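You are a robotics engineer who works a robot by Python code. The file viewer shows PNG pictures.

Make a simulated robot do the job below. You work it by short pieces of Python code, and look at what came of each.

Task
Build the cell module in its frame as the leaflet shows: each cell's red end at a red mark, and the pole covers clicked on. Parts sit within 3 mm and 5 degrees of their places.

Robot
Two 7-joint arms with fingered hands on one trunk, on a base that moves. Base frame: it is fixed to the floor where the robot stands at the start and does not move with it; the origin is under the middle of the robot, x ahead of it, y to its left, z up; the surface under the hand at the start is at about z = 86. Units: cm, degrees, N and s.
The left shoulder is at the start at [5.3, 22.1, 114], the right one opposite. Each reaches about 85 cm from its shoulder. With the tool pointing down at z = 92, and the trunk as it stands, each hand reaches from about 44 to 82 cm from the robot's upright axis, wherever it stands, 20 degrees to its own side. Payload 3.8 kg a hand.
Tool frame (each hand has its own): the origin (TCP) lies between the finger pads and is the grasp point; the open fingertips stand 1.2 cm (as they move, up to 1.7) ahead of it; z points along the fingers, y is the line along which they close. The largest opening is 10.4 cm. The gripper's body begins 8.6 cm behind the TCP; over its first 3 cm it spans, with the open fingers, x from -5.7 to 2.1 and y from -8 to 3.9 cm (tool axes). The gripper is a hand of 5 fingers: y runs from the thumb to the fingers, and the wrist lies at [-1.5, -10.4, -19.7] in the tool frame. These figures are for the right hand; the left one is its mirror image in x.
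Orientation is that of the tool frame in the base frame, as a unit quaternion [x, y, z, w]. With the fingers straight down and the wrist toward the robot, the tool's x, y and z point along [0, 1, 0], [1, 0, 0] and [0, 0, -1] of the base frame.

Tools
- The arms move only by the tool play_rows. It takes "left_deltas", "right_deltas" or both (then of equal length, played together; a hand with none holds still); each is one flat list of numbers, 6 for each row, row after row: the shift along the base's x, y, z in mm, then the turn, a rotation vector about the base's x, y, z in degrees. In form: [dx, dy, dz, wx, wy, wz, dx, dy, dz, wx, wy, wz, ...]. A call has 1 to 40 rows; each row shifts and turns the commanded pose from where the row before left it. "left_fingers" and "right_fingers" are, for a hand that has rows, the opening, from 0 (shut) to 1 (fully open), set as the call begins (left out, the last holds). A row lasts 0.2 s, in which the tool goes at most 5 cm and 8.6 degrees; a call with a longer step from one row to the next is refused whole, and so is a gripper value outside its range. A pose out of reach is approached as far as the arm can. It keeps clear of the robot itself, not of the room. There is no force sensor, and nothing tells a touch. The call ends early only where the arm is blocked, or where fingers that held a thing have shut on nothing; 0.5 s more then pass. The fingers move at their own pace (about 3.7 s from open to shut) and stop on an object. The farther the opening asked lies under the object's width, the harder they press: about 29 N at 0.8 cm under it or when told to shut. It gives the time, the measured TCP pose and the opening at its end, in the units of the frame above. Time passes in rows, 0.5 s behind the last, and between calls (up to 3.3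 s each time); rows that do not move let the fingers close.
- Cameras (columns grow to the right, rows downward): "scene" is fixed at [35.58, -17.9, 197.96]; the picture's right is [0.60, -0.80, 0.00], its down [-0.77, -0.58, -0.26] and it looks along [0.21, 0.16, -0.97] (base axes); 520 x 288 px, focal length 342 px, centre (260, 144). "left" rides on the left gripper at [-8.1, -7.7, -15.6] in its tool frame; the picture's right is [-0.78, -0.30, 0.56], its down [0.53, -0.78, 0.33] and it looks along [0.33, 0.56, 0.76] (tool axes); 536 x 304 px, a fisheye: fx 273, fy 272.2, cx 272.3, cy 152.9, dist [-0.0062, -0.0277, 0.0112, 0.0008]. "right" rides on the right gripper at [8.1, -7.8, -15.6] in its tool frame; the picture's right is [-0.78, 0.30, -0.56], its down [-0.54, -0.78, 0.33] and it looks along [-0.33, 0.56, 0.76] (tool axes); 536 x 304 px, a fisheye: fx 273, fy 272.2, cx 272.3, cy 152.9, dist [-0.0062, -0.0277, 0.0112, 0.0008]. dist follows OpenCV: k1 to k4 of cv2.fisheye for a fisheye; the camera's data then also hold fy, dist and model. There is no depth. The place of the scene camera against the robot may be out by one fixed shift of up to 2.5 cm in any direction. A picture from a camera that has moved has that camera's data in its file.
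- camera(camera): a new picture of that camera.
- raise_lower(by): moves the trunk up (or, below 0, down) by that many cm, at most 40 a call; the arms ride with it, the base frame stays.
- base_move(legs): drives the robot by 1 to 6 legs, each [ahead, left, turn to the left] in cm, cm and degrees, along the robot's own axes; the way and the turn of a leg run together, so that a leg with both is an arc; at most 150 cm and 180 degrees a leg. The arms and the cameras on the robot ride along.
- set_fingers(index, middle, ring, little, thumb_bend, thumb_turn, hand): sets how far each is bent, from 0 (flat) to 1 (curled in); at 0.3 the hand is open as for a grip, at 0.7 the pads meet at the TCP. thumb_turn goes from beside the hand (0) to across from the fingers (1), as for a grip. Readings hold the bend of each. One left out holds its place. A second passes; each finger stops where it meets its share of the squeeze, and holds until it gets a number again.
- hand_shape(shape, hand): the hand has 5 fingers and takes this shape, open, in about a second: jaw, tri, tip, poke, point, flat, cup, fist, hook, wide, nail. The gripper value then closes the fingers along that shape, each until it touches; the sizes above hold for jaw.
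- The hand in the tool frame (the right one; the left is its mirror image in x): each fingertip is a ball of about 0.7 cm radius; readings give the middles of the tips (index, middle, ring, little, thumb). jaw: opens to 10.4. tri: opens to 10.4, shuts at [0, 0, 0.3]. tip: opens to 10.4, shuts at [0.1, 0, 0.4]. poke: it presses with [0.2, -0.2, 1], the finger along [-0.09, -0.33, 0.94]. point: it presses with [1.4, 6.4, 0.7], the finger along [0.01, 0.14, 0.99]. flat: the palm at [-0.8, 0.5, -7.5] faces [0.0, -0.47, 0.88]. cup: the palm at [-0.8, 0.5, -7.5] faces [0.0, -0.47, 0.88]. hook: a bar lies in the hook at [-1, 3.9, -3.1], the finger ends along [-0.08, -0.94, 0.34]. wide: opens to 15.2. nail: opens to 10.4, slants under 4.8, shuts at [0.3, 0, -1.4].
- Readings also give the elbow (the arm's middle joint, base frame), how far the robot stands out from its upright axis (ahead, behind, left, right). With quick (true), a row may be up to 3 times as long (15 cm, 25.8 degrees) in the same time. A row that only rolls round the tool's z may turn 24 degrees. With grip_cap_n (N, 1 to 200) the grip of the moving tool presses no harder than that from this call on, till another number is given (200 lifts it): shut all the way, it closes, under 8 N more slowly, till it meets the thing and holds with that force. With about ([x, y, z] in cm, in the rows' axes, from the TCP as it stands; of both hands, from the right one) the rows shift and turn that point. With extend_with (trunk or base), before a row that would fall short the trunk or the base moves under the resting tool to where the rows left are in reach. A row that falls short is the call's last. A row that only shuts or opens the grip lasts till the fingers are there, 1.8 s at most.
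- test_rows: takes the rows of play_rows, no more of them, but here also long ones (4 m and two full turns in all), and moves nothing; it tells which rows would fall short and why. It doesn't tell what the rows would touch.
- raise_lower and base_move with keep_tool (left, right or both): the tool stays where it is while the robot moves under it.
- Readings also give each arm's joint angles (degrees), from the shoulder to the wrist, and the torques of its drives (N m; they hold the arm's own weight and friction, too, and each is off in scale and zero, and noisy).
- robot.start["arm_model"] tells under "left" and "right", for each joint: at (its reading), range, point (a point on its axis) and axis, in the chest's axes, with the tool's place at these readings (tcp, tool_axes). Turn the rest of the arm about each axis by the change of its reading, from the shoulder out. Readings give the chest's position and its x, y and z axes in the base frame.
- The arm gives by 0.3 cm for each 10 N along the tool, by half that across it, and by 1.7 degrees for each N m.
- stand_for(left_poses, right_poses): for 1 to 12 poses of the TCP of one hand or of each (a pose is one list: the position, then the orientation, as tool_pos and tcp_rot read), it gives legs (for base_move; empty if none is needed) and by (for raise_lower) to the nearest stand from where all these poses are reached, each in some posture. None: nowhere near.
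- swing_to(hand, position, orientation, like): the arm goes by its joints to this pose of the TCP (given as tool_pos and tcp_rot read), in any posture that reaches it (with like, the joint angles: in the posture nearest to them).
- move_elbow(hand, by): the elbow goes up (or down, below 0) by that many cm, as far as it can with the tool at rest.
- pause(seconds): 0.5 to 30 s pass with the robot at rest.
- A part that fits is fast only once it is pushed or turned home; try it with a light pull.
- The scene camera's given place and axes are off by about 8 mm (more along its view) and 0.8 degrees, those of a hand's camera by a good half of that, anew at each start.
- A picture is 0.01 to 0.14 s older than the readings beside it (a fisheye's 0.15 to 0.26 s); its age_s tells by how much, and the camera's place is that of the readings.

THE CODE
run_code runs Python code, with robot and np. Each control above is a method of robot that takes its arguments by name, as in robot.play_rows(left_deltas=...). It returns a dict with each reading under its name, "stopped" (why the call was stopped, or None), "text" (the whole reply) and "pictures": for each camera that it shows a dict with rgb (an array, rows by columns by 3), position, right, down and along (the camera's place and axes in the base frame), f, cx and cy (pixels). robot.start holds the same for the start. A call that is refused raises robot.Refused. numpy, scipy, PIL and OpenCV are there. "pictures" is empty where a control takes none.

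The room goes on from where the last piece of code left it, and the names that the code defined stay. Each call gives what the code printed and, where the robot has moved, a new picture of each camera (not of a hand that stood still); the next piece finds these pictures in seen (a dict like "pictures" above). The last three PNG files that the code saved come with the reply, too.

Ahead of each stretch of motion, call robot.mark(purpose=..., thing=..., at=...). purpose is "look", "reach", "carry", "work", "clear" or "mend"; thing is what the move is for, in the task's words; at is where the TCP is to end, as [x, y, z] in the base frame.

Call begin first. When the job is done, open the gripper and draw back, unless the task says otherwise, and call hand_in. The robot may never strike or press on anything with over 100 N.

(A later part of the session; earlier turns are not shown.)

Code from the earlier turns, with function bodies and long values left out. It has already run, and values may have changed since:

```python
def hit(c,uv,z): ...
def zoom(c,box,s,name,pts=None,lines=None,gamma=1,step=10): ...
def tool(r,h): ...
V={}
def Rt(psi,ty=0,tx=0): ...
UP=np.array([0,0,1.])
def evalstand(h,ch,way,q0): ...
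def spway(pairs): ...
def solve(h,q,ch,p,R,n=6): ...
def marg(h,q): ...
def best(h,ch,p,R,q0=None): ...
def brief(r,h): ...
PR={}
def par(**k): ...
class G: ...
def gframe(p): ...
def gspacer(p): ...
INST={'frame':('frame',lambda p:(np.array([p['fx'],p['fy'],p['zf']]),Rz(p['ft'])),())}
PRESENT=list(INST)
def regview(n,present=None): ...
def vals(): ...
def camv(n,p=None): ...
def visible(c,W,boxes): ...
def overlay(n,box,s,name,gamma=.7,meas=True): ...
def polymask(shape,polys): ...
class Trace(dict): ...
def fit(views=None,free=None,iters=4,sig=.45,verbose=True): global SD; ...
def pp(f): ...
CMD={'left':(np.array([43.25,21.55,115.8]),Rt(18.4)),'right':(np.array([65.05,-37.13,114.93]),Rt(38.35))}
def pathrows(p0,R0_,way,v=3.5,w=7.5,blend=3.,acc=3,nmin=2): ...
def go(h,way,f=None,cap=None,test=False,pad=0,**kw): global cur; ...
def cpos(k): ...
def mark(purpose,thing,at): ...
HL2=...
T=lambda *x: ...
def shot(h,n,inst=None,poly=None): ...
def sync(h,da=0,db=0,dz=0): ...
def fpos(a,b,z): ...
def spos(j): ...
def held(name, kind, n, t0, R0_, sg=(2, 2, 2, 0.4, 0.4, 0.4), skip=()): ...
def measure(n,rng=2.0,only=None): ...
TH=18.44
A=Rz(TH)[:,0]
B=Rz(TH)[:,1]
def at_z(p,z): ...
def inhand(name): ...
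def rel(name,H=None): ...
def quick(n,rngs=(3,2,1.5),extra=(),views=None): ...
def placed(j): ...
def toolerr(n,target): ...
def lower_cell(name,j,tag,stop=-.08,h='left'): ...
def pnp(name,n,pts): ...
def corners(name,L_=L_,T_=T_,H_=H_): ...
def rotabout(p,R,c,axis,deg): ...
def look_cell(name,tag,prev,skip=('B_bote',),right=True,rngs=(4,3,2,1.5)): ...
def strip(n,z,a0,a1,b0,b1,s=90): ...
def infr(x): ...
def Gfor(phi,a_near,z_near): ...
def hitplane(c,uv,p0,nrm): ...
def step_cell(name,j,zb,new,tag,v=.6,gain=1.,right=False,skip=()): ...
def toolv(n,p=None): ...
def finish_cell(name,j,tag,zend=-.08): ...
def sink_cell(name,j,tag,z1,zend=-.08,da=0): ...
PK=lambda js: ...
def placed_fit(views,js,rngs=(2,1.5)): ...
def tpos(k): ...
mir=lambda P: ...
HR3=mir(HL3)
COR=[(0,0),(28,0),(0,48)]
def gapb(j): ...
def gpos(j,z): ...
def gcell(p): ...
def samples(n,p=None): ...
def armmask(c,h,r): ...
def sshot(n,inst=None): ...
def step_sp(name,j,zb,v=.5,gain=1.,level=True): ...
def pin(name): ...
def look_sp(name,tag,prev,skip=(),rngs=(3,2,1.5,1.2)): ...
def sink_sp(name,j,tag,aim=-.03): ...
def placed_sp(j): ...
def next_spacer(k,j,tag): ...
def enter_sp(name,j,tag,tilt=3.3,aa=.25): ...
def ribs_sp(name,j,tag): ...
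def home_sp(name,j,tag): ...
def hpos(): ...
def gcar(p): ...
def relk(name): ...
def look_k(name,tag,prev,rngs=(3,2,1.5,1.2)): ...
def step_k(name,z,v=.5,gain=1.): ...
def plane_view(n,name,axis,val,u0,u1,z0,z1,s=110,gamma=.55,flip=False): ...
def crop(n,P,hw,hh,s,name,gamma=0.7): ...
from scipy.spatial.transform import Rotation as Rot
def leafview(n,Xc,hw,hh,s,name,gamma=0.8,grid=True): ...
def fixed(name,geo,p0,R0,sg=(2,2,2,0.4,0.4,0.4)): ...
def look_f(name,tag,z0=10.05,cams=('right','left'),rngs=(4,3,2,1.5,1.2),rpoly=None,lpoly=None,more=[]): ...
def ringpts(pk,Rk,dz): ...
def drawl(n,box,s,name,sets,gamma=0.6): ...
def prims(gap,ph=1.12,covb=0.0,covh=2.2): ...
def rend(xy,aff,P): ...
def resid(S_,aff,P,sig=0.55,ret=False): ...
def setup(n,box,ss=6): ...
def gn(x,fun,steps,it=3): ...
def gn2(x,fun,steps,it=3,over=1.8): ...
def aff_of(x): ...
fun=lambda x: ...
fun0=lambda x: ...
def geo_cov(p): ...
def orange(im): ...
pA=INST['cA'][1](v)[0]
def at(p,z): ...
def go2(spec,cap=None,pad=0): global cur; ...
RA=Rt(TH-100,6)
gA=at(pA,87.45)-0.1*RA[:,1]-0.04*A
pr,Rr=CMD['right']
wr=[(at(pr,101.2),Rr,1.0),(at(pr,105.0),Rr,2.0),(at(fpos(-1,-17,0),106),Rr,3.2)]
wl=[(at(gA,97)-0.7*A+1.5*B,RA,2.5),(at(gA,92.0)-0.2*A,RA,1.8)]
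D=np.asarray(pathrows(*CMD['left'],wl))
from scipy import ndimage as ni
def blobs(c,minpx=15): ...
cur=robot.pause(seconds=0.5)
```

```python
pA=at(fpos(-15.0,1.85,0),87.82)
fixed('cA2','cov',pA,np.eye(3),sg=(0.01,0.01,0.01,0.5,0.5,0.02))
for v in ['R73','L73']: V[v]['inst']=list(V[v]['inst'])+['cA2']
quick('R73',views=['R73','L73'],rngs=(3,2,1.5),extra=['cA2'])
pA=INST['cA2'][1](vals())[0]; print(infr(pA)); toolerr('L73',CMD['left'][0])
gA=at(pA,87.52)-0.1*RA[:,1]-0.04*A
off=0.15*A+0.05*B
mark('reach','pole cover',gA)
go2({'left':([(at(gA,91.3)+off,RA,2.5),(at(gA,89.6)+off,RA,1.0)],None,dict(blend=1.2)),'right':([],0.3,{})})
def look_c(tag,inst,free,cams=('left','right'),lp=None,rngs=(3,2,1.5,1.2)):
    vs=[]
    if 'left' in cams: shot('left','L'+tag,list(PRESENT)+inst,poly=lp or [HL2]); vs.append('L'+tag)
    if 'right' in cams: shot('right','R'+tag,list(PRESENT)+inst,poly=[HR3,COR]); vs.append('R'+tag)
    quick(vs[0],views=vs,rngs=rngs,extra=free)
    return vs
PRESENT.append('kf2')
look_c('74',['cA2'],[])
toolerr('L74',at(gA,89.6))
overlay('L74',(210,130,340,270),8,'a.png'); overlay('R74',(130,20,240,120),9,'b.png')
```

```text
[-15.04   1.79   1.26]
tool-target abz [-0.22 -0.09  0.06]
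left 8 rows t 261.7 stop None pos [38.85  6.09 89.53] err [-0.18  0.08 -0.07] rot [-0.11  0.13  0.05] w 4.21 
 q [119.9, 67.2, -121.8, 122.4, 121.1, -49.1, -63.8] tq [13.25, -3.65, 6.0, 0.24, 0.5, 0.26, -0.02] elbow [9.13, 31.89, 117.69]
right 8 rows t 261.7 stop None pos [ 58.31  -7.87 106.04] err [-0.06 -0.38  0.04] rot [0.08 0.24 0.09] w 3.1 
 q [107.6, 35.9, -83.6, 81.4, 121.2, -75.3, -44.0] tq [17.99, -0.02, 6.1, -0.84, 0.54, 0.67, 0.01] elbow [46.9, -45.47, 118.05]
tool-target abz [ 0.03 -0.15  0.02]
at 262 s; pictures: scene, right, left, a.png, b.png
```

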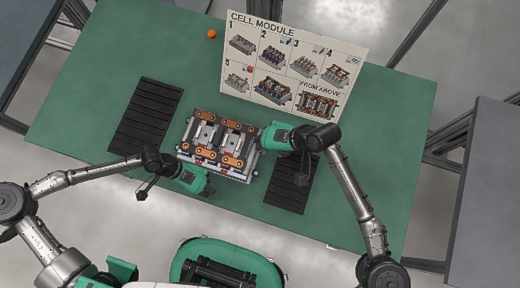

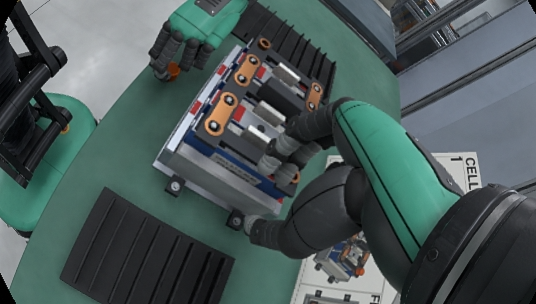

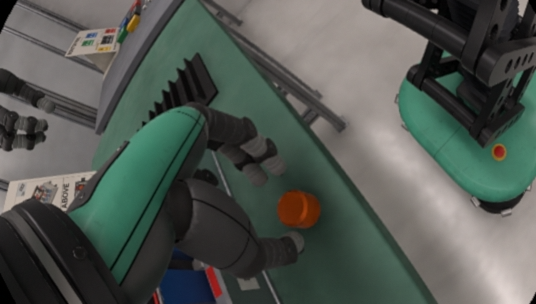

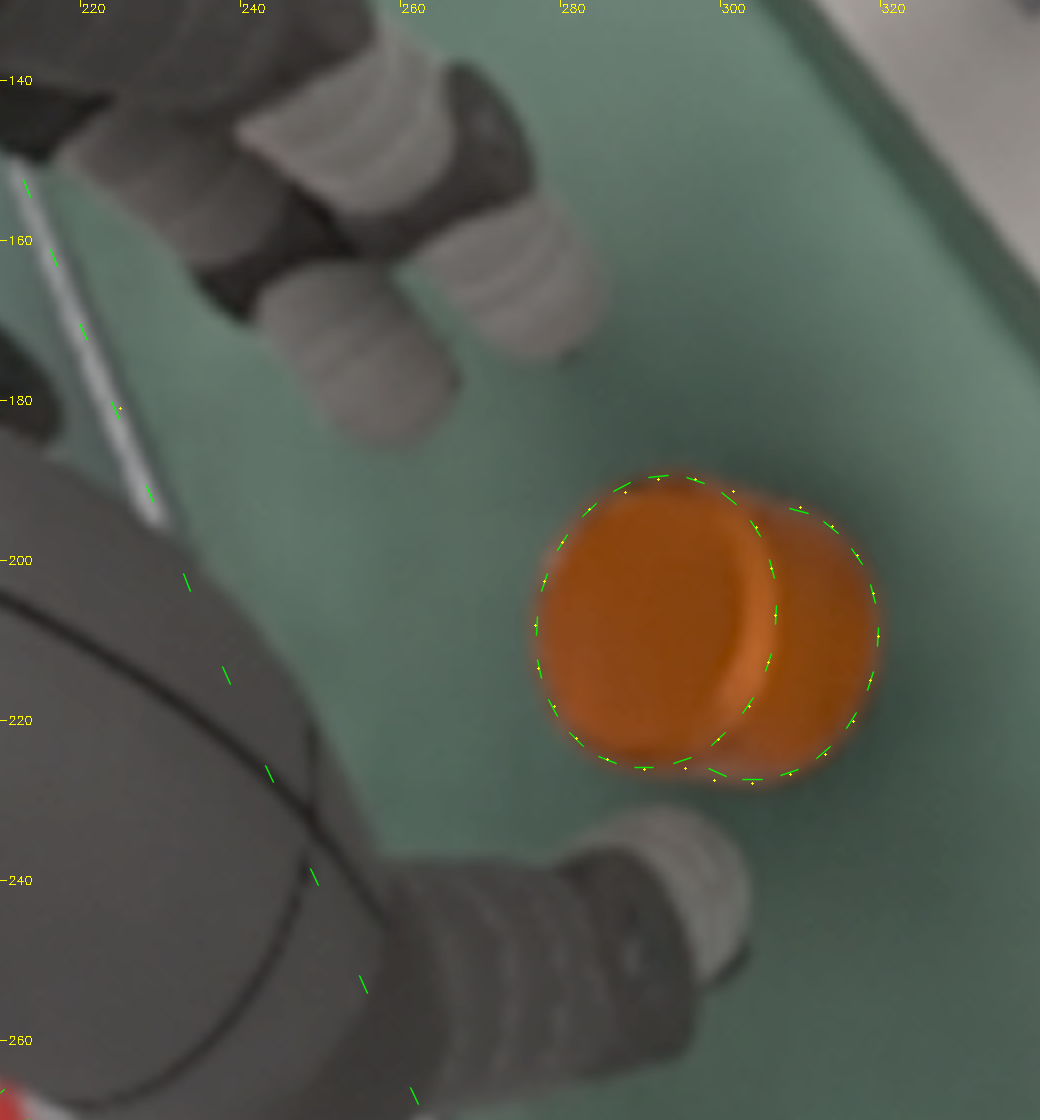

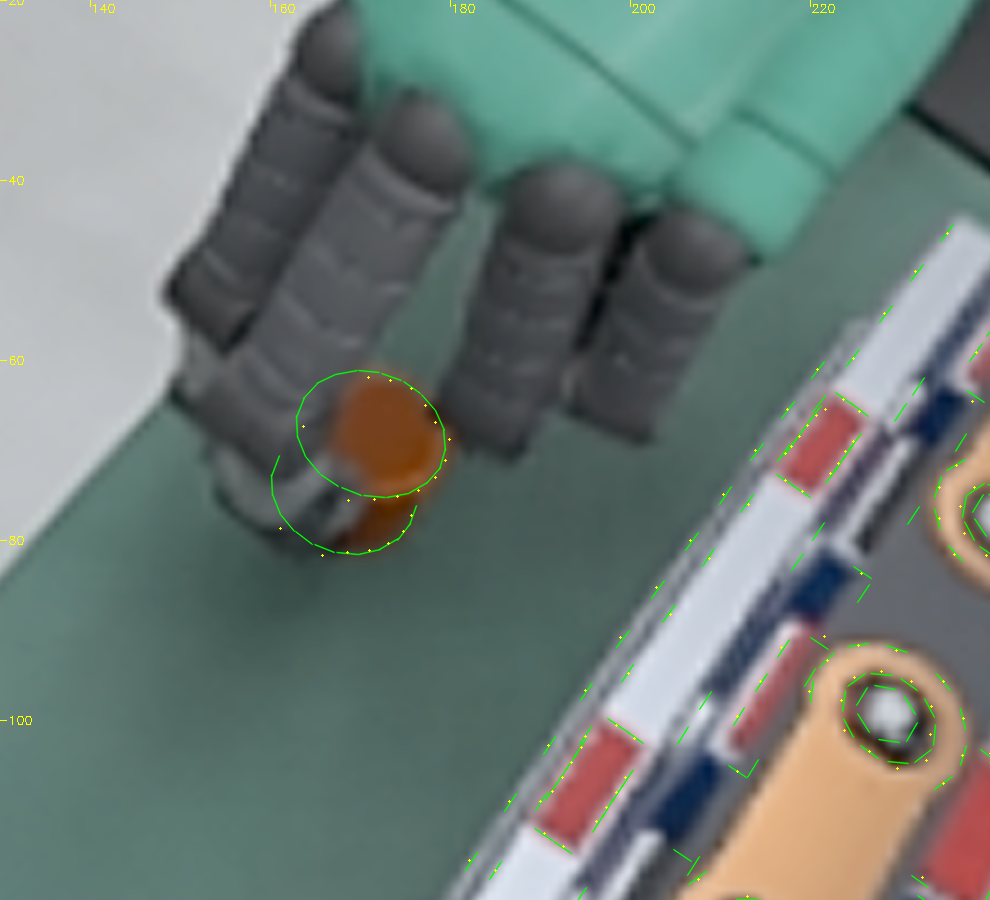

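```python
p,R=CMD['left']
p2=at(p,87.55)+0.08*B
go('left',[(p2,R,0.9)])
go('left',[],f=0.0,cap=14,pad=2)
pT,RT=tool(cur,'left')
print(RT.T@(pA-pT))
shot('left','L75',list(PRESENT),poly=[HL2])
zoom(camv('L75'),(210,130,340,270),8,'a.png',gamma=0.7)
```

```text
5 rows t 263.0 stop None pos [38.97  5.88 87.56] err abz [-0.13 -0.24  0.01] rot [-0.11  0.13  0.05] w 4.21 
  q [117.0, 66.4, -122.3, 121.4, 119.9, -46.9, -65.2] tq [14.24, -3.98, 5.42, 0.35, 0.52, 0.29, 0.08] 
  tips [[-0.93, 2.88, 0.48], [0.92, 2.96, 0.43], [0.0, -2.88, 0.25]] {'stopped': None, 'text': "time: 263.0\nleft_tool_pos: [38.97, 5.88, 87.56]\nleft_tcp_rot: [0.996, 0.074, 0.051, -0.003]\nleft_width: 4.21\nleft_shape: tri\nleft_bend: [0.53, 0.53, 0.95, 0.96, 0.55, 1.0]\nleft_fingertips: [[-0.93, 2.88, 0.48], [0.92, 2.96, 0.43], [2.51, -0.67, -5.49], [3.61, -0.78, -6.23], [0.0, -2.88, 0.25]]\nleft_joint angles: [117.0, 66.4, -122.3, 121.4, 119.9, -46.9, -65.2]\nleft_joint torques: [14.24, -3.98, 5.42, 0.35, 0.52, 0.29, 0.08]\nleft_elbow: [9.24, 31.67, 117.0]\nright_tool_pos: [58.31, -7.88, 106.04]\nright_tcp_rot: [-0.161, 0.987, 0.001, -0.002]\nright_width: 3.1\nright_shape: tri\nright_bend: [0.58, 0.58, 0.95, 0.96, 0.58, 1.0]\nright_fingertips: [[0.77, 2.18, 0.4], [-0.92, 2.29, 0.46], [-2.5, -0.65, -5.59], [-3.6, -0.79, -6.17], [-0.01, -2.49, 0.28]]\nright_joint angles: [107.6, 35.9, -83.6, 81.4, 121.2, -75.3, -44.0]\nright_joint torques: [18.18, -0.33, 6.18, -0.85, 0.54, 0.66, 0.01]\nright_elbow: [46.9, -45.47, 118.05]\nleft joints allow a turn about the tool's z of: [150.0, -60.0]\ntrunk travel left (down, up): [-21.9, 23.7]\nrobot x, y, heading: [6.63, -19.66, 18.4]\nstands out: [59.6, 35.8, 55.3, 43.9]\nchest position: [7.73, -19.34, 114.55]\nchest axes: [[0.9383, 0.3123, -0.1487], [-0.3158, 0.9488,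 0.0], [0.1411, 0.047, 0.9889]]", 'time': 263.0, 'left_tool_pos': [38.97, 5.88, 87.56], 'left_tcp_rot': [0.996, 0.074, 0.051, -0.003], 'left_width': 4.21, 'left_shape': 'tri', 'left_bend': [0.53, 0.53, 0.95, 0.96, 0.55, 1.0], 'left_fingertips': [[-0.93, 2.88, 0.48], [0.92, 2.96, 0.43], [2.51, -0.67, -5.49], [3.61, -0.78, -6.23], [0.0, -2.88, 0.25]], 'left_joint angles': [117.0, 66.4, -122.3, 121.4, 119.9, -46.9, -65.2], 'left_joint torques': [14.24, -3.98, 5.42, 0.35, 0.52, 0.29, 0.08], 'left_elbow': [9.24, 31.67, 117.0], 'right_tool_pos': [58.31, -7.88, 106.04], 'right_tcp_rot': [-0.161, 0.987, 0.001, -0.002], 'right_width': 3.1, 'right_shape': 'tri', 'right_bend': [0.58, 0.58, 0.95, 0.96, 0.58, 1.0], 'right_fingertips': [[0.77, 2.18, 0.4], [-0.92, 2.29, 0.46], [-2.5, -0.65, -5.59], [-3.6, -0.79, -6.17], [-0.01, -2.49, 0.28]], 'right_joint angles': [107.6, 35.9, -83.6, 81.4, 121.2, -75.3, -44.0], 'right_joint torques': [18.18, -0.33, 6.18, -0.85, 0.54, 0.66, 0.01], 'right_elbow': [46.9, -45.47, 118.05], "left joints allow a turn about the tool's z of": [150.0, -60.0], 'trunk travel left (down, up)': [-21.9, 23.7], 'robot x, y, heading': [6.63, -19.66, 18.4], 'stands out': [59.6, 35.8, 55.3, 43.9], 'chest position': [7.73, -19.34, 114.55], 'chest axes': [[0.9383, 0.3123, -0.1487], [-0.3158, 0.9488, 0.0], [0.1411, 0.047, 0.9889]], 'pictures': {}}
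3 rows t 265.5 stop None pos [38.95  5.87 87.58] err abz [-0.16 -0.24  0.03] rot [-0.11  0.13  0.05] w 1.91 
  q [117.0, 66.4, -122.3, 121.4, 119.9, -46.9, -65.1] tq [13.89, -3.74, 6.02, 0.52, 0.48, 0.22, 0.04] 
  tips [[-0.88, 1.49, 0.33], [0.86, 1.52, 0.32], [-0.04, -2.11, 0.33]] {'stopped': None, 'text': "time: 265.5\nleft_tool_pos: [38.95, 5.87, 87.58]\nleft_tcp_rot: [0.996, 0.074, 0.051, -0.003]\nleft_width: 1.91\nleft_shape: tri\nleft_bend: [0.63, 0.65, 1.0, 1.0, 0.6, 1.0]\nleft_fingertips: [[-0.88, 1.49, 0.33], [0.86, 1.52, 0.32], [2.36, -0.68, -6.36], [3.61, -0.65, -6.74], [-0.04, -2.11, 0.33]]\nleft_joint angles: [117.0, 66.4, -122.3, 121.4, 119.9, -46.9, -65.1]\nleft_joint torques: [13.89, -3.74, 6.02, 0.52, 0.48, 0.22, 0.04]\nleft_elbow: [9.24, 31.67, 117.0]\nright_tool_pos: [58.31, -7.88, 106.04]\nright_tcp_rot: [-0.161, 0.987, 0.001, -0.002]\nright_width: 3.1\nright_shape: tri\nright_bend: [0.58, 0.58, 0.95, 0.96, 0.58, 1.0]\nright_fingertips: [[0.77, 2.18, 0.4], [-0.92, 2.29, 0.46], [-2.5, -0.65, -5.59], [-3.6, -0.79, -6.17], [-0.01, -2.49, 0.28]]\nright_joint angles: [107.5, 35.9, -83.6, 81.4, 121.2, -75.3, -44.0]\nright_joint torques: [18.09, -0.24, 6.2, -0.76, 0.51, 0.68, 0.0]\nright_elbow: [46.9, -45.47, 118.05]\nleft joints allow a turn about the tool's z of: [150.0, -60.0]\ntrunk travel left (down, up): [-21.9, 23.7]\nrobot x, y, heading: [6.63, -19.66, 18.4]\nstands out: [59.6, 35.8, 55.3, 43.9]\nchest position: [7.72, -19.35, 114.55]\nchest axes: [[0.9383, 0.3123, -0.1486], [-0.3158, 0.9488, 0.0], [0.141, 0.047, 0.9889]]", 'time': 265.5, 'left_tool_pos': [38.95, 5.87, 87.58], 'left_tcp_rot': [0.996, 0.074, 0.051, -0.003], 'left_width': 1.91, 'left_shape': 'tri', 'left_bend': [0.63, 0.65, 1.0, 1.0, 0.6, 1.0], 'left_fingertips': [[-0.88, 1.49, 0.33],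 [0.86, 1.52, 0.32], [2.36, -0.68, -6.36], [3.61, -0.65, -6.74], [-0.04, -2.11, 0.33]], 'left_joint angles': [117.0, 66.4, -122.3, 121.4, 119.9, -46.9, -65.1], 'left_joint torques': [13.89, -3.74, 6.02, 0.52, 0.48, 0.22, 0.04], 'left_elbow': [9.24, 31.67, 117.0], 'right_tool_pos': [58.31, -7.88, 106.04], 'right_tcp_rot': [-0.161, 0.987, 0.001, -0.002], 'right_width': 3.1, 'right_shape': 'tri', 'right_bend': [0.58, 0.58, 0.95, 0.96, 0.58, 1.0], 'right_fingertips': [[0.77, 2.18, 0.4], [-0.92, 2.29, 0.46], [-2.5, -0.65, -5.59], [-3.6, -0.79, -6.17], [-0.01, -2.49, 0.28]], 'right_joint angles': [107.5, 35.9, -83.6, 81.4, 121.2, -75.3, -44.0], 'right_joint torques': [18.09, -0.24, 6.2, -0.76, 0.51, 0.68, 0.0], 'right_elbow': [46.9, -45.47, 118.05], "left joints allow a turn about the tool's z of": [150.0, -60.0], 'trunk travel left (down, up)': [-21.9, 23.7], 'robot x, y, heading': [6.63, -19.66, 18.4], 'stands out': [59.6, 35.8, 55.3, 43.9], 'chest position': [7.72, -19.35, 114.55], 'chest axes': [[0.9383, 0.3123, -0.1486], [-0.3158, 0.9488, 0.0], [0.141, 0.047, 0.9889]], 'pictures': {}}
[ 0.05 -0.01 -0.24]
at 266 s; pictures: scene, left, a.png
```

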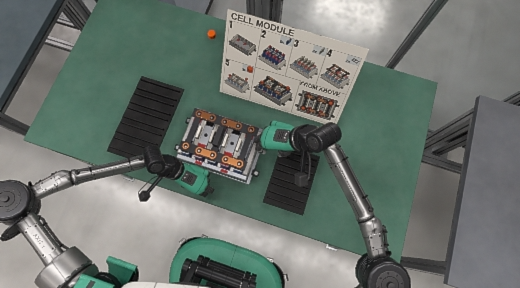

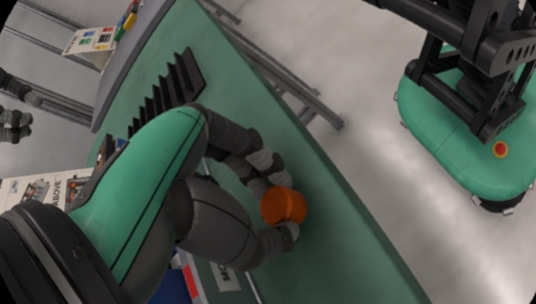

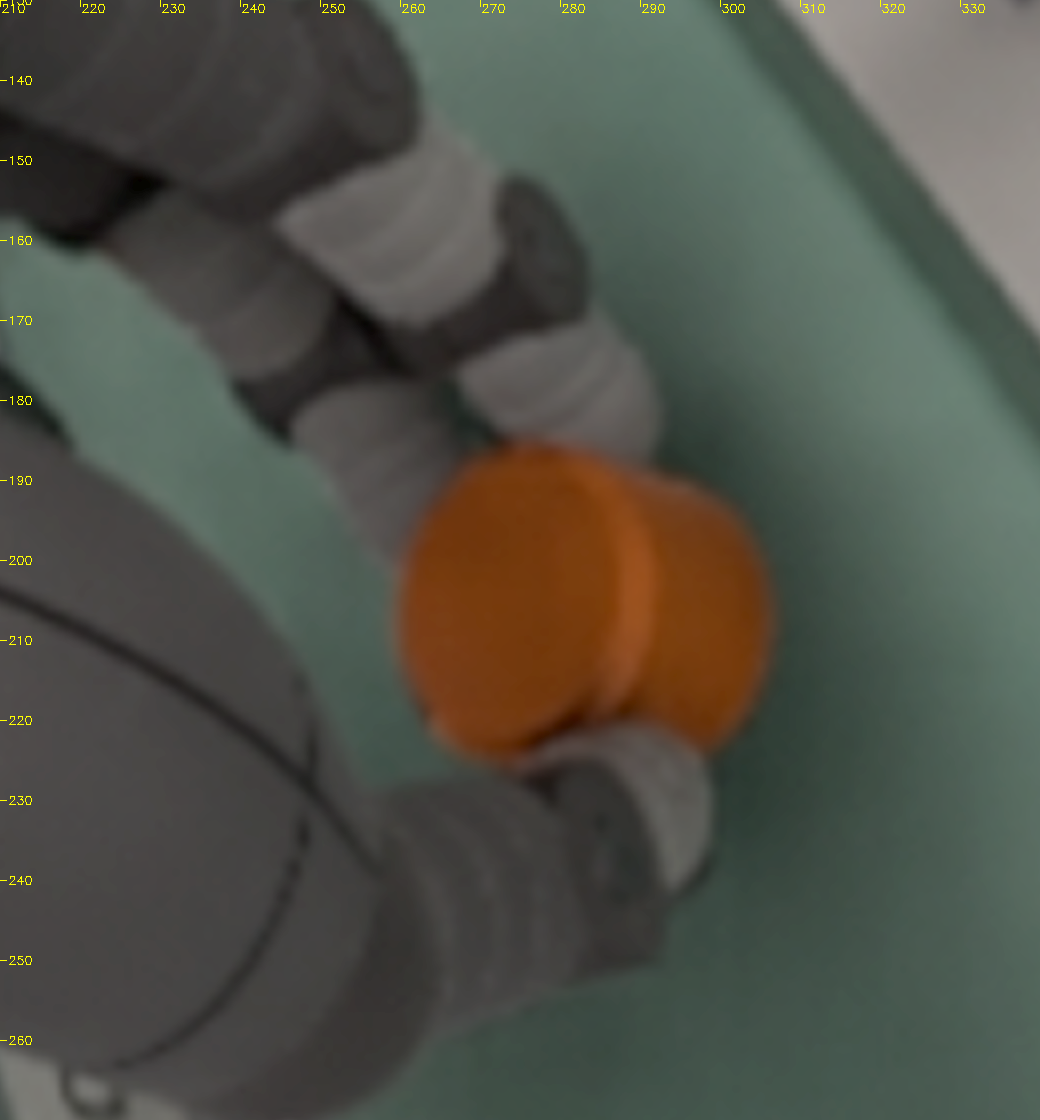

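```python
st=dict(cur)
HL4=[(0,212),(15,203),(65,205),(100,168),(140,128),(165,110),(195,102),(225,112),(255,126),(263,144),(275,151),(283,158),(284,169),(292,178),(292,185),(277,182),(265,186),(257,200),(257,214),(263,227),(271,229),(276,221),(290,218),(298,222),(301,235),(296,246),(270,262),(245,279),(225,275),(185,250),(165,285),(155,304),(0,304)]
held('hA','cov','L75',np.array([0.05,-0.2,-0.24]),RT.T,sg=(1,1,0.01,0.4,0.4,0.03))
V['L75']['inst']=['hA']
quick('L75',rngs=(4,3,2,1.5,1.2))
tA,RhA=inhand('hA'); print(tA,(RT@RhA)[:,2]@np.array([A,B,UP]).T)
overlay('L75',(240,165,320,245),12,'c.png')
pk2,Rk2=INST['kf2'][1](vals())
def sleeves(name):
    pk,Rk=INST[name][1](vals())
    return pk+Rk@np.array([8.62,5.6,0.73]), pk+Rk@np.array([-8.62,-5.6,0.73])
slA,slB=sleeves('kf2'); print(infr(slA),infr(slB),slA)
RP=Rt(TH-62,6)
def cov_target(sl,gap,t,R):  # TCP so that the cover's rim is gap over the sleeve top
    return sl+np.array([0,0,gap+PR['cvh'][0]])-R@t
tg=cov_target(slA,1.0,tA,RP)
p,R=CMD['left']
mark('carry','pole cover',cov_target(slA,-0.8,tA,RP))
go('left',[(at(p,90),R,1.2),(at(p,100.5),R,3.0),(at(tg,102)+0.12*A,RP,2.5),(tg+0.12*A,RP,1.0)],blend=2.0)
def look_h(tag,name,prev,car='kf2',sl=None,cams=('left','right'),sg=(2,2,0.01,0.3,0.3,0.03),rp=None):
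    shot('left','L'+tag,list(PRESENT),poly=[HL4]); held(name,'cov','L'+tag,*inhand(prev),sg=sg)
    if name not in V['L'+tag]['inst']: V['L'+tag]['inst']=list(V['L'+tag]['inst'])+[name]
    vs=['L'+tag]
    if 'right' in cams:
        shot('right','R'+tag,list(PRESENT)+([name] if rp else []),poly=[HR3,COR]+(rp or [])); vs.append('R'+tag)
    quick(vs[0],views=vs,rngs=(4,3,2,1.5,1.2))
    return relc(name,sl)
def relc(name,sl):
    p,R=INST[name][1](vals()); bot=p-R[:,2]*PR['cvh'][0]; M=np.array([A,B,UP])
    e=M@(bot-sl); print(name,'rim-sleeve abz',np.round(e,2),'axis lean deg',np.round(np.degrees(M@R[:,2])[:2],1),'in hand',np.round(inhand(name)[0],2)); return e
e=look_h('76','hA1','hA',sl=slA)
overlay('L76',(200,110,400,290),6,'a.png')
V['R76']['inst']=list(V['R76']['inst'])+['hA1']; measure('R76',1.5); overlay('R76',(225,0,305,80),12,'b.png')
```

```text
[-0.04 -0.2  -0.25] [-0.01  0.01  1.  ]
[-5.54  8.52 10.86] [ 5.65 -8.73 10.91] [45.86 15.27 97.43]
15 rows t 268.8 stop None pos [ 46.05  15.18 100.01] err abz [-0.12 -0.    0.01] rot [0.04 0.28 0.18] w 1.91 
  q [132.3, 69.9, -118.5, 113.6, 111.6, -53.0, -26.5] tq [14.34, -5.31, 6.05, -0.58, 0.3, 0.54, 0.12] 
  tips [[-0.88, 1.49, 0.33], [0.86, 1.52, 0.32], [-0.16, -2.13, 0.22]] {}
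hA1 rim-sleeve abz [ 0.13 -0.05  1.24] axis lean deg [-2.2 -0.5] in hand [-0.08 -0.2  -0.26]
at 269 s; pictures: scene, left, c.png, a.png, b.png
```

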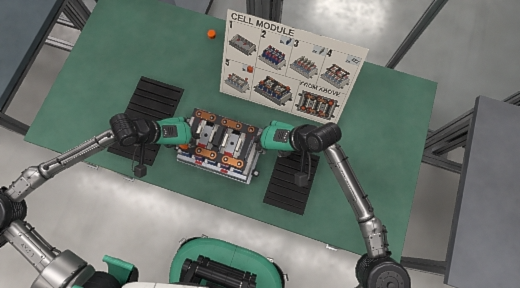

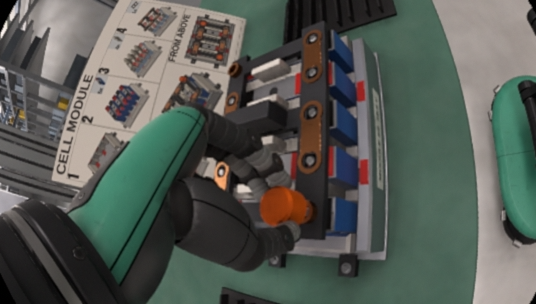

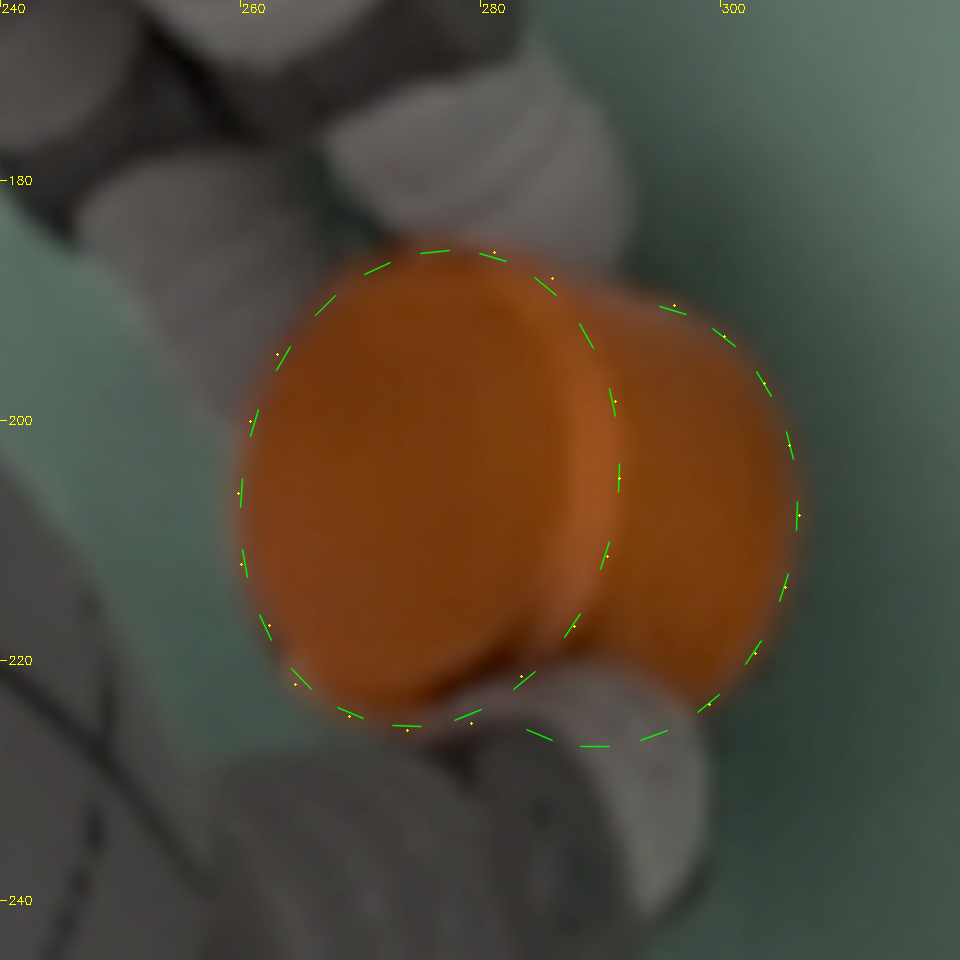

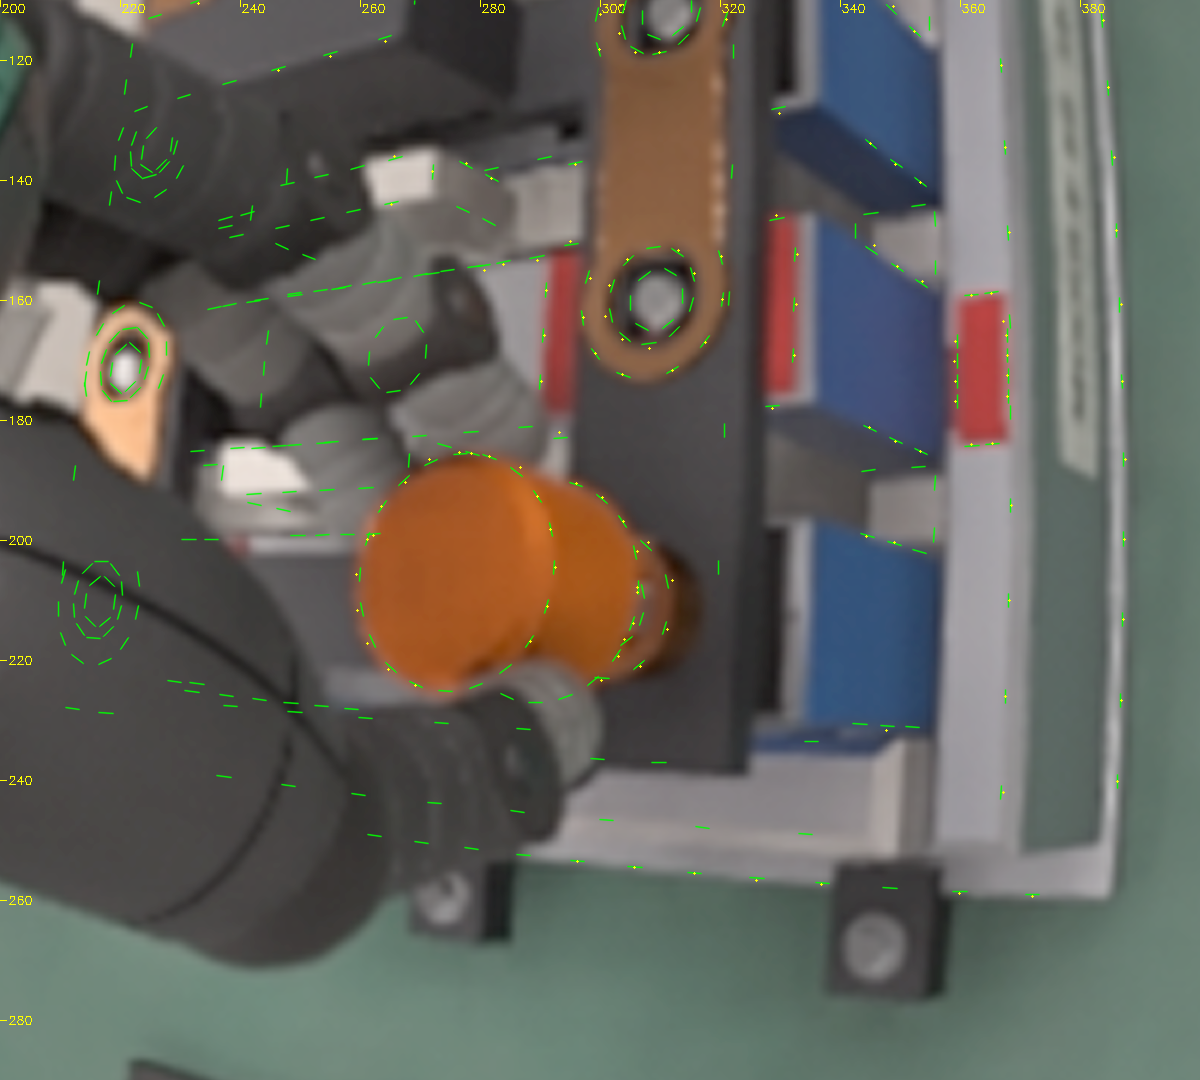

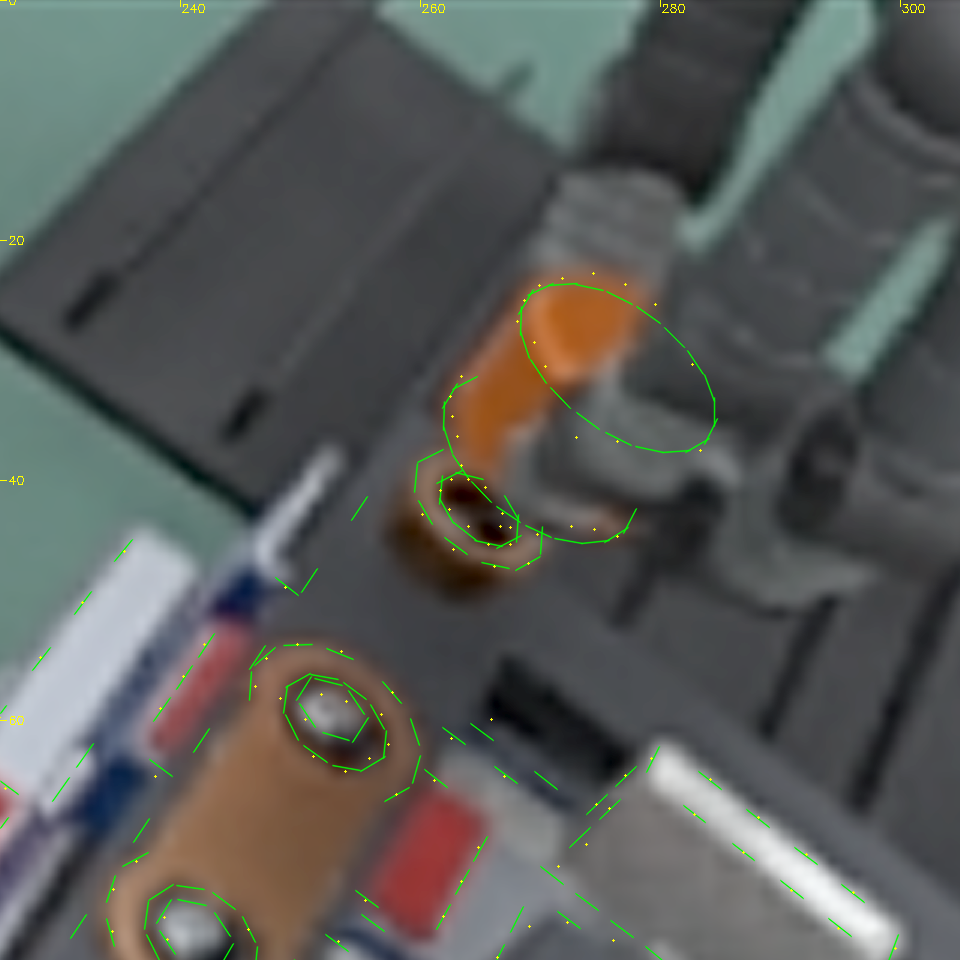

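```python
def step_c(name,sl,gap,gain=1.0,tg=0.6,v=0.4,h='left'):
    p,R=CMD[h]; pc,Rc=INST[name][1](vals()); bot=pc-Rc[:,2]*PR['cvh'][0]
    d=sl+np.array([0,0,gap])-bot; d[:2]*=gain
    w=np.cross(Rc[:,2],UP)*tg; Q=Rot.from_rotvec(w).as_matrix()
    t,Rh=inhand(name); c=p+R@(t-Rh[:,2]*PR['cvh'][0])
    return go(h,[(c+Q@(p-c)+d,Q@R,v)])
r=step_c('hA1',slA,0.3,gain=0.8)
e=look_h('77','hA2','hA1',sl=slA); toolerr('L77',np.array(cur['left_tool_pos']))
overlay('L77',(240,160,340,250),10,'a.png')
V['R77']['inst']=list(V['R77']['inst'])+['hA2']; measure('R77',1.5); overlay('R77',(240,10,300,70),16,'b.png')
```

```text
5 rows t 270.1 stop None pos [46.04 15.17 99.11] err abz [-0.06 -0.06  0.06] rot [0.07 0.1  0.04] w 1.91 
  q [133.0, 69.2, -121.0, 112.9, 113.2, -51.9, -27.7] tq [13.68, -5.98, 6.57, -1.35, 0.26, 0.6, 0.07] 
  tips [[-0.88, 1.49, 0.33], [0.86, 1.52, 0.32], [-0.16, -2.13, 0.22]] {}
hA2 rim-sleeve abz [ 0.03 -0.06  0.07] axis lean deg [-1.4 -0.2] in hand [-0.08 -0.19 -0.27]
tool-target abz [ 0.02 -0.03 -0.06]
at 270 s; pictures: scene, left, a.png, b.png
```

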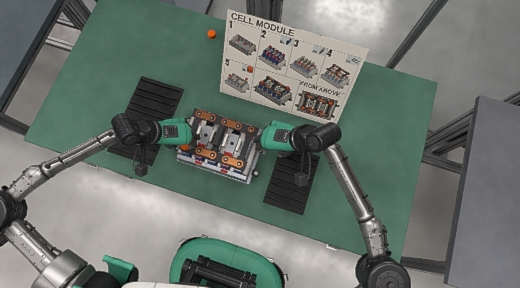

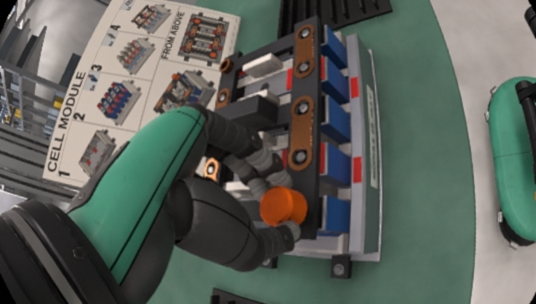

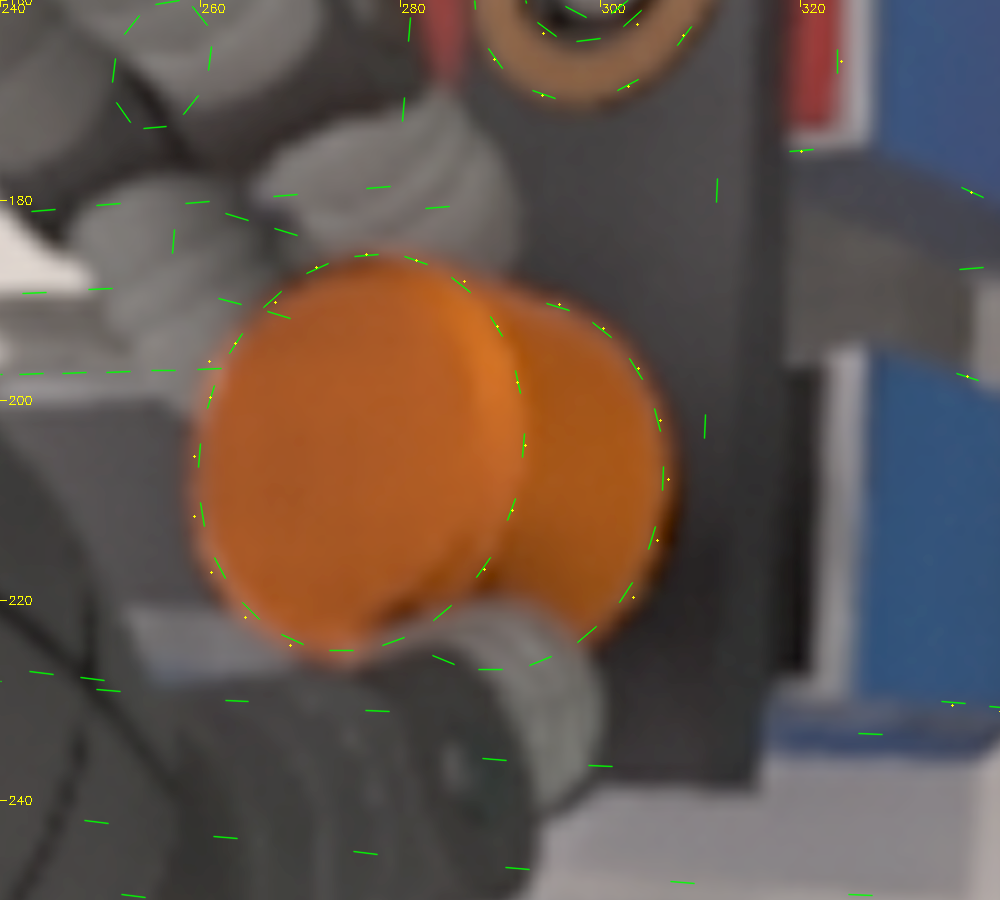

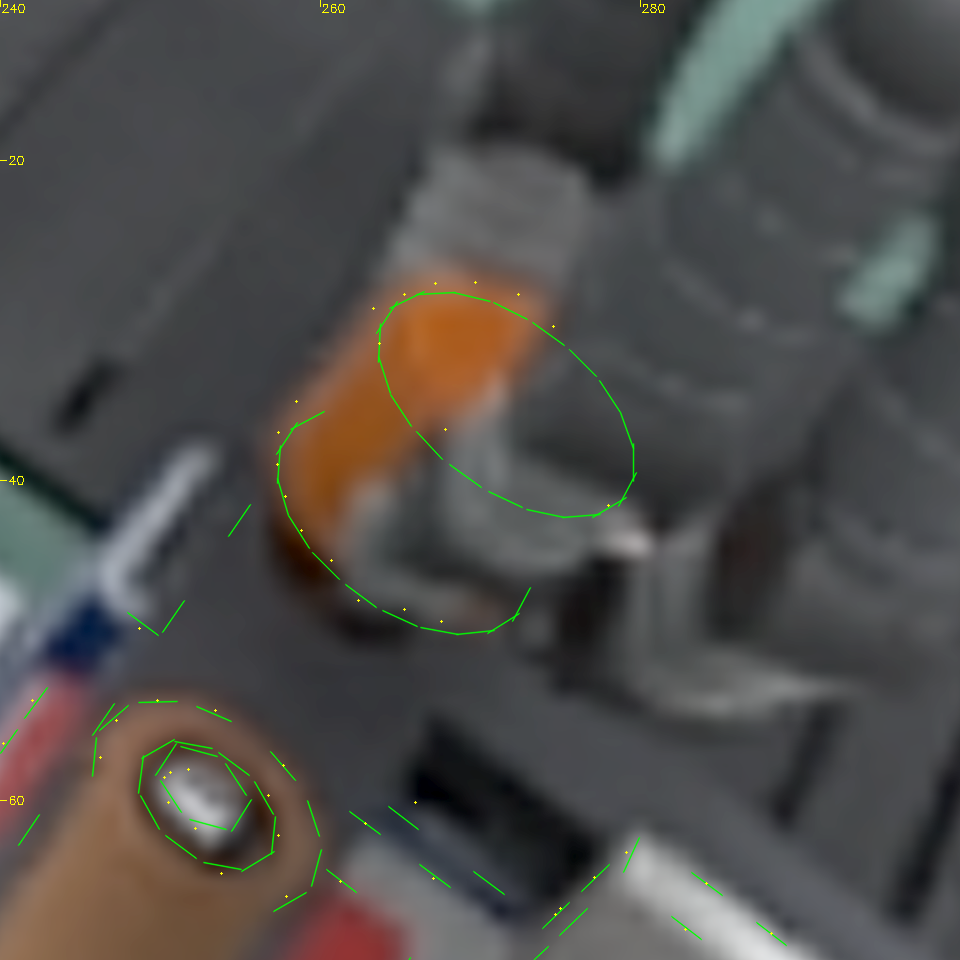

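```python
mark('work','pole cover',at(CMD['left'][0],98.2))
r=step_c('hA2',slA,-0.85,gain=1.0,tg=0.5,v=0.3)
e=look_h('78','hA3','hA2',sl=slA,sg=(3,3,0.01,0.3,0.3,0.08)); toolerr('L78',np.array(cur['left_tool_pos']))
overlay('L78',(240,160,340,250),10,'a.png')
V['R78']['inst']=list(V['R78']['inst'])+['hA3']; measure('R78',1.5); overlay('R78',(240,10,300,70),16,'b.png')
```

```text
6 rows t 271.4 stop None pos [45.89 15.37 98.16] err abz [-0.13  0.12  0.03] rot [-0.06 -0.13  0.04] w 1.96 
  q [131.9, 69.2, -121.2, 112.6, 113.1, -51.2, -28.2] tq [13.74, -5.9, 6.14, -1.52, 0.31, 0.45, 0.03] 
  tips [[-0.88, 1.49, 0.33], [0.86, 1.52, 0.32], [0.01, -2.14, 0.25]] {}
hA3 rim-sleeve abz [-0.04  0.02 -0.68] axis lean deg [0.1 0.2] in hand [-0.05 -0.21 -0.35]
tool-target abz [ 0.06 -0.2   0.05]
at 271 s; pictures: scene, left, a.png, b.png
```

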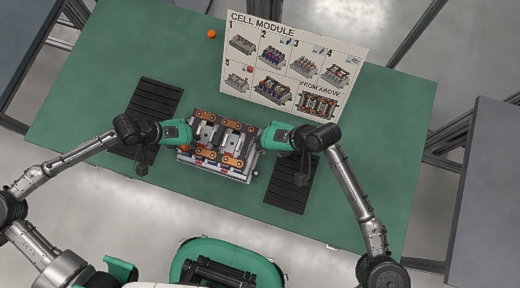

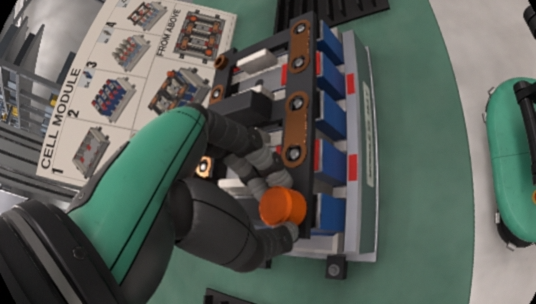

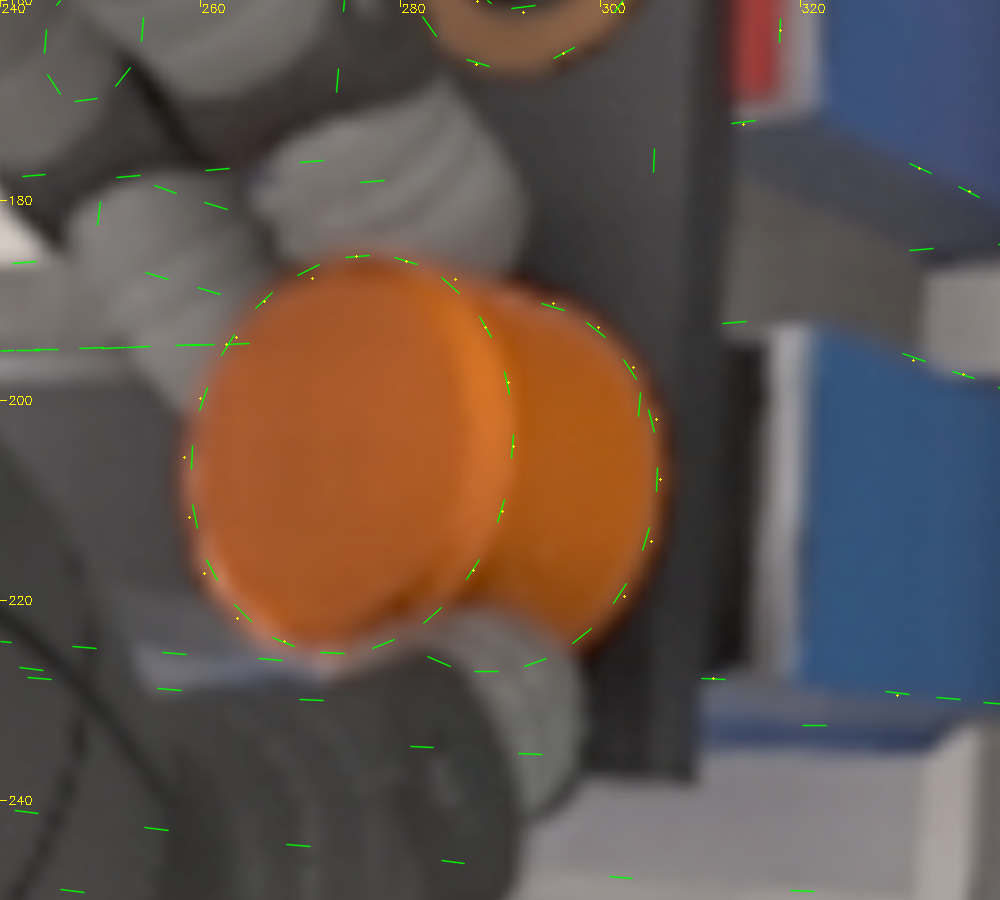

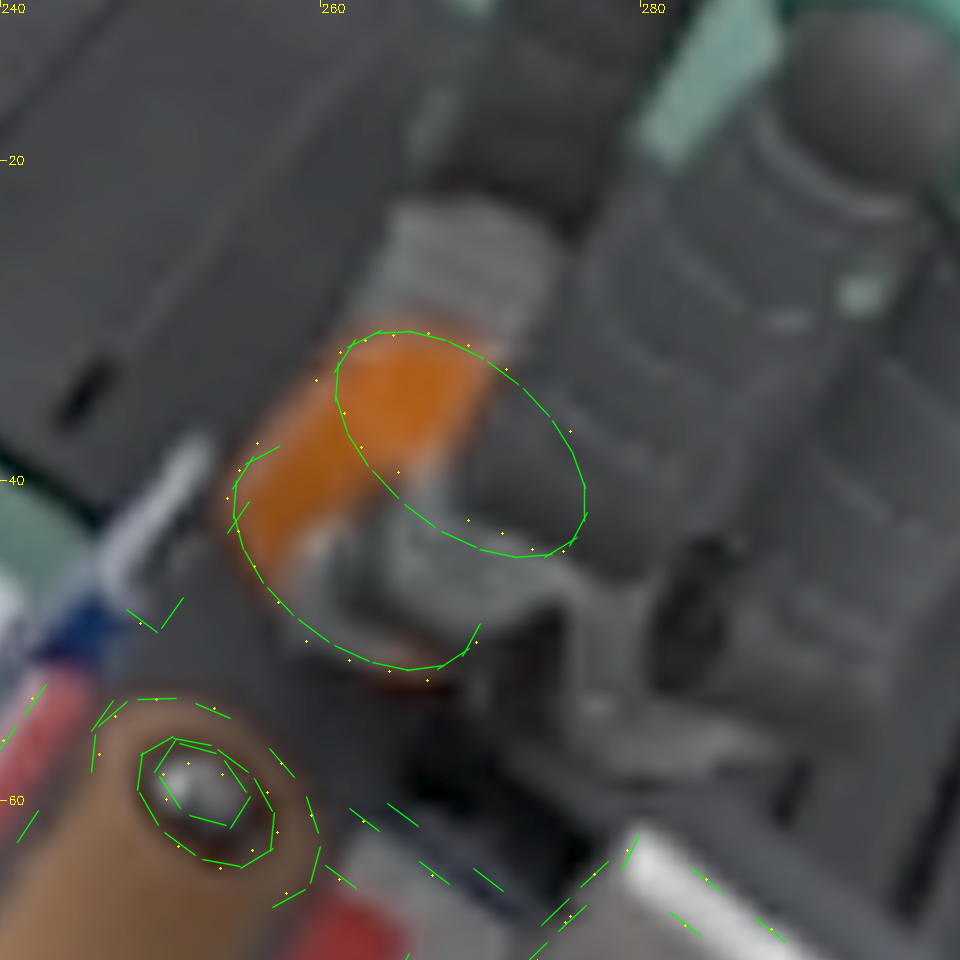

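```python
p,R=CMD['left']; PA_touch=p.copy()
r=go('left',[(p+np.array([0,0,-1.15]),R,0.3)],f=0.0,cap=22)
e=look_h('79','hA4','hA3',sl=slA,sg=(3,3,0.01,0.3,0.3,0.3),rp=[[(273,33),(263,40),(258,44),(258,49),(275,50),(300,55),(330,0),(270,0)]]); toolerr('L79',np.array(cur['left_tool_pos']))
overlay('L79',(240,160,340,250),10,'a.png')
overlay('R79',(240,10,300,70),16,'b.png')
```

```text
6 rows t 272.6 stop None pos [46.01 15.11 97.86] err abz [-0.1  -0.16  0.88] rot [ 0.01 -0.59  0.14] w 1.86 
  q [131.0, 69.3, -121.0, 112.7, 112.6, -50.3, -28.4] tq [5.52, -6.09, 2.14, 1.25, -0.05, -0.5, 0.04] 
  tips [[-0.85, 1.44, 0.32], [0.93, 1.37, 0.28], [-0.01, -1.98, 0.21]] {}
hA4 rim-sleeve abz [-0.05 -0.02 -0.84] axis lean deg [ 0.4 -0.2] in hand [-0.06 -0.21 -0.59]
tool-target abz [ 0.06  0.04 -0.05]
at 273 s; pictures: scene, left, a.png, b.png
```

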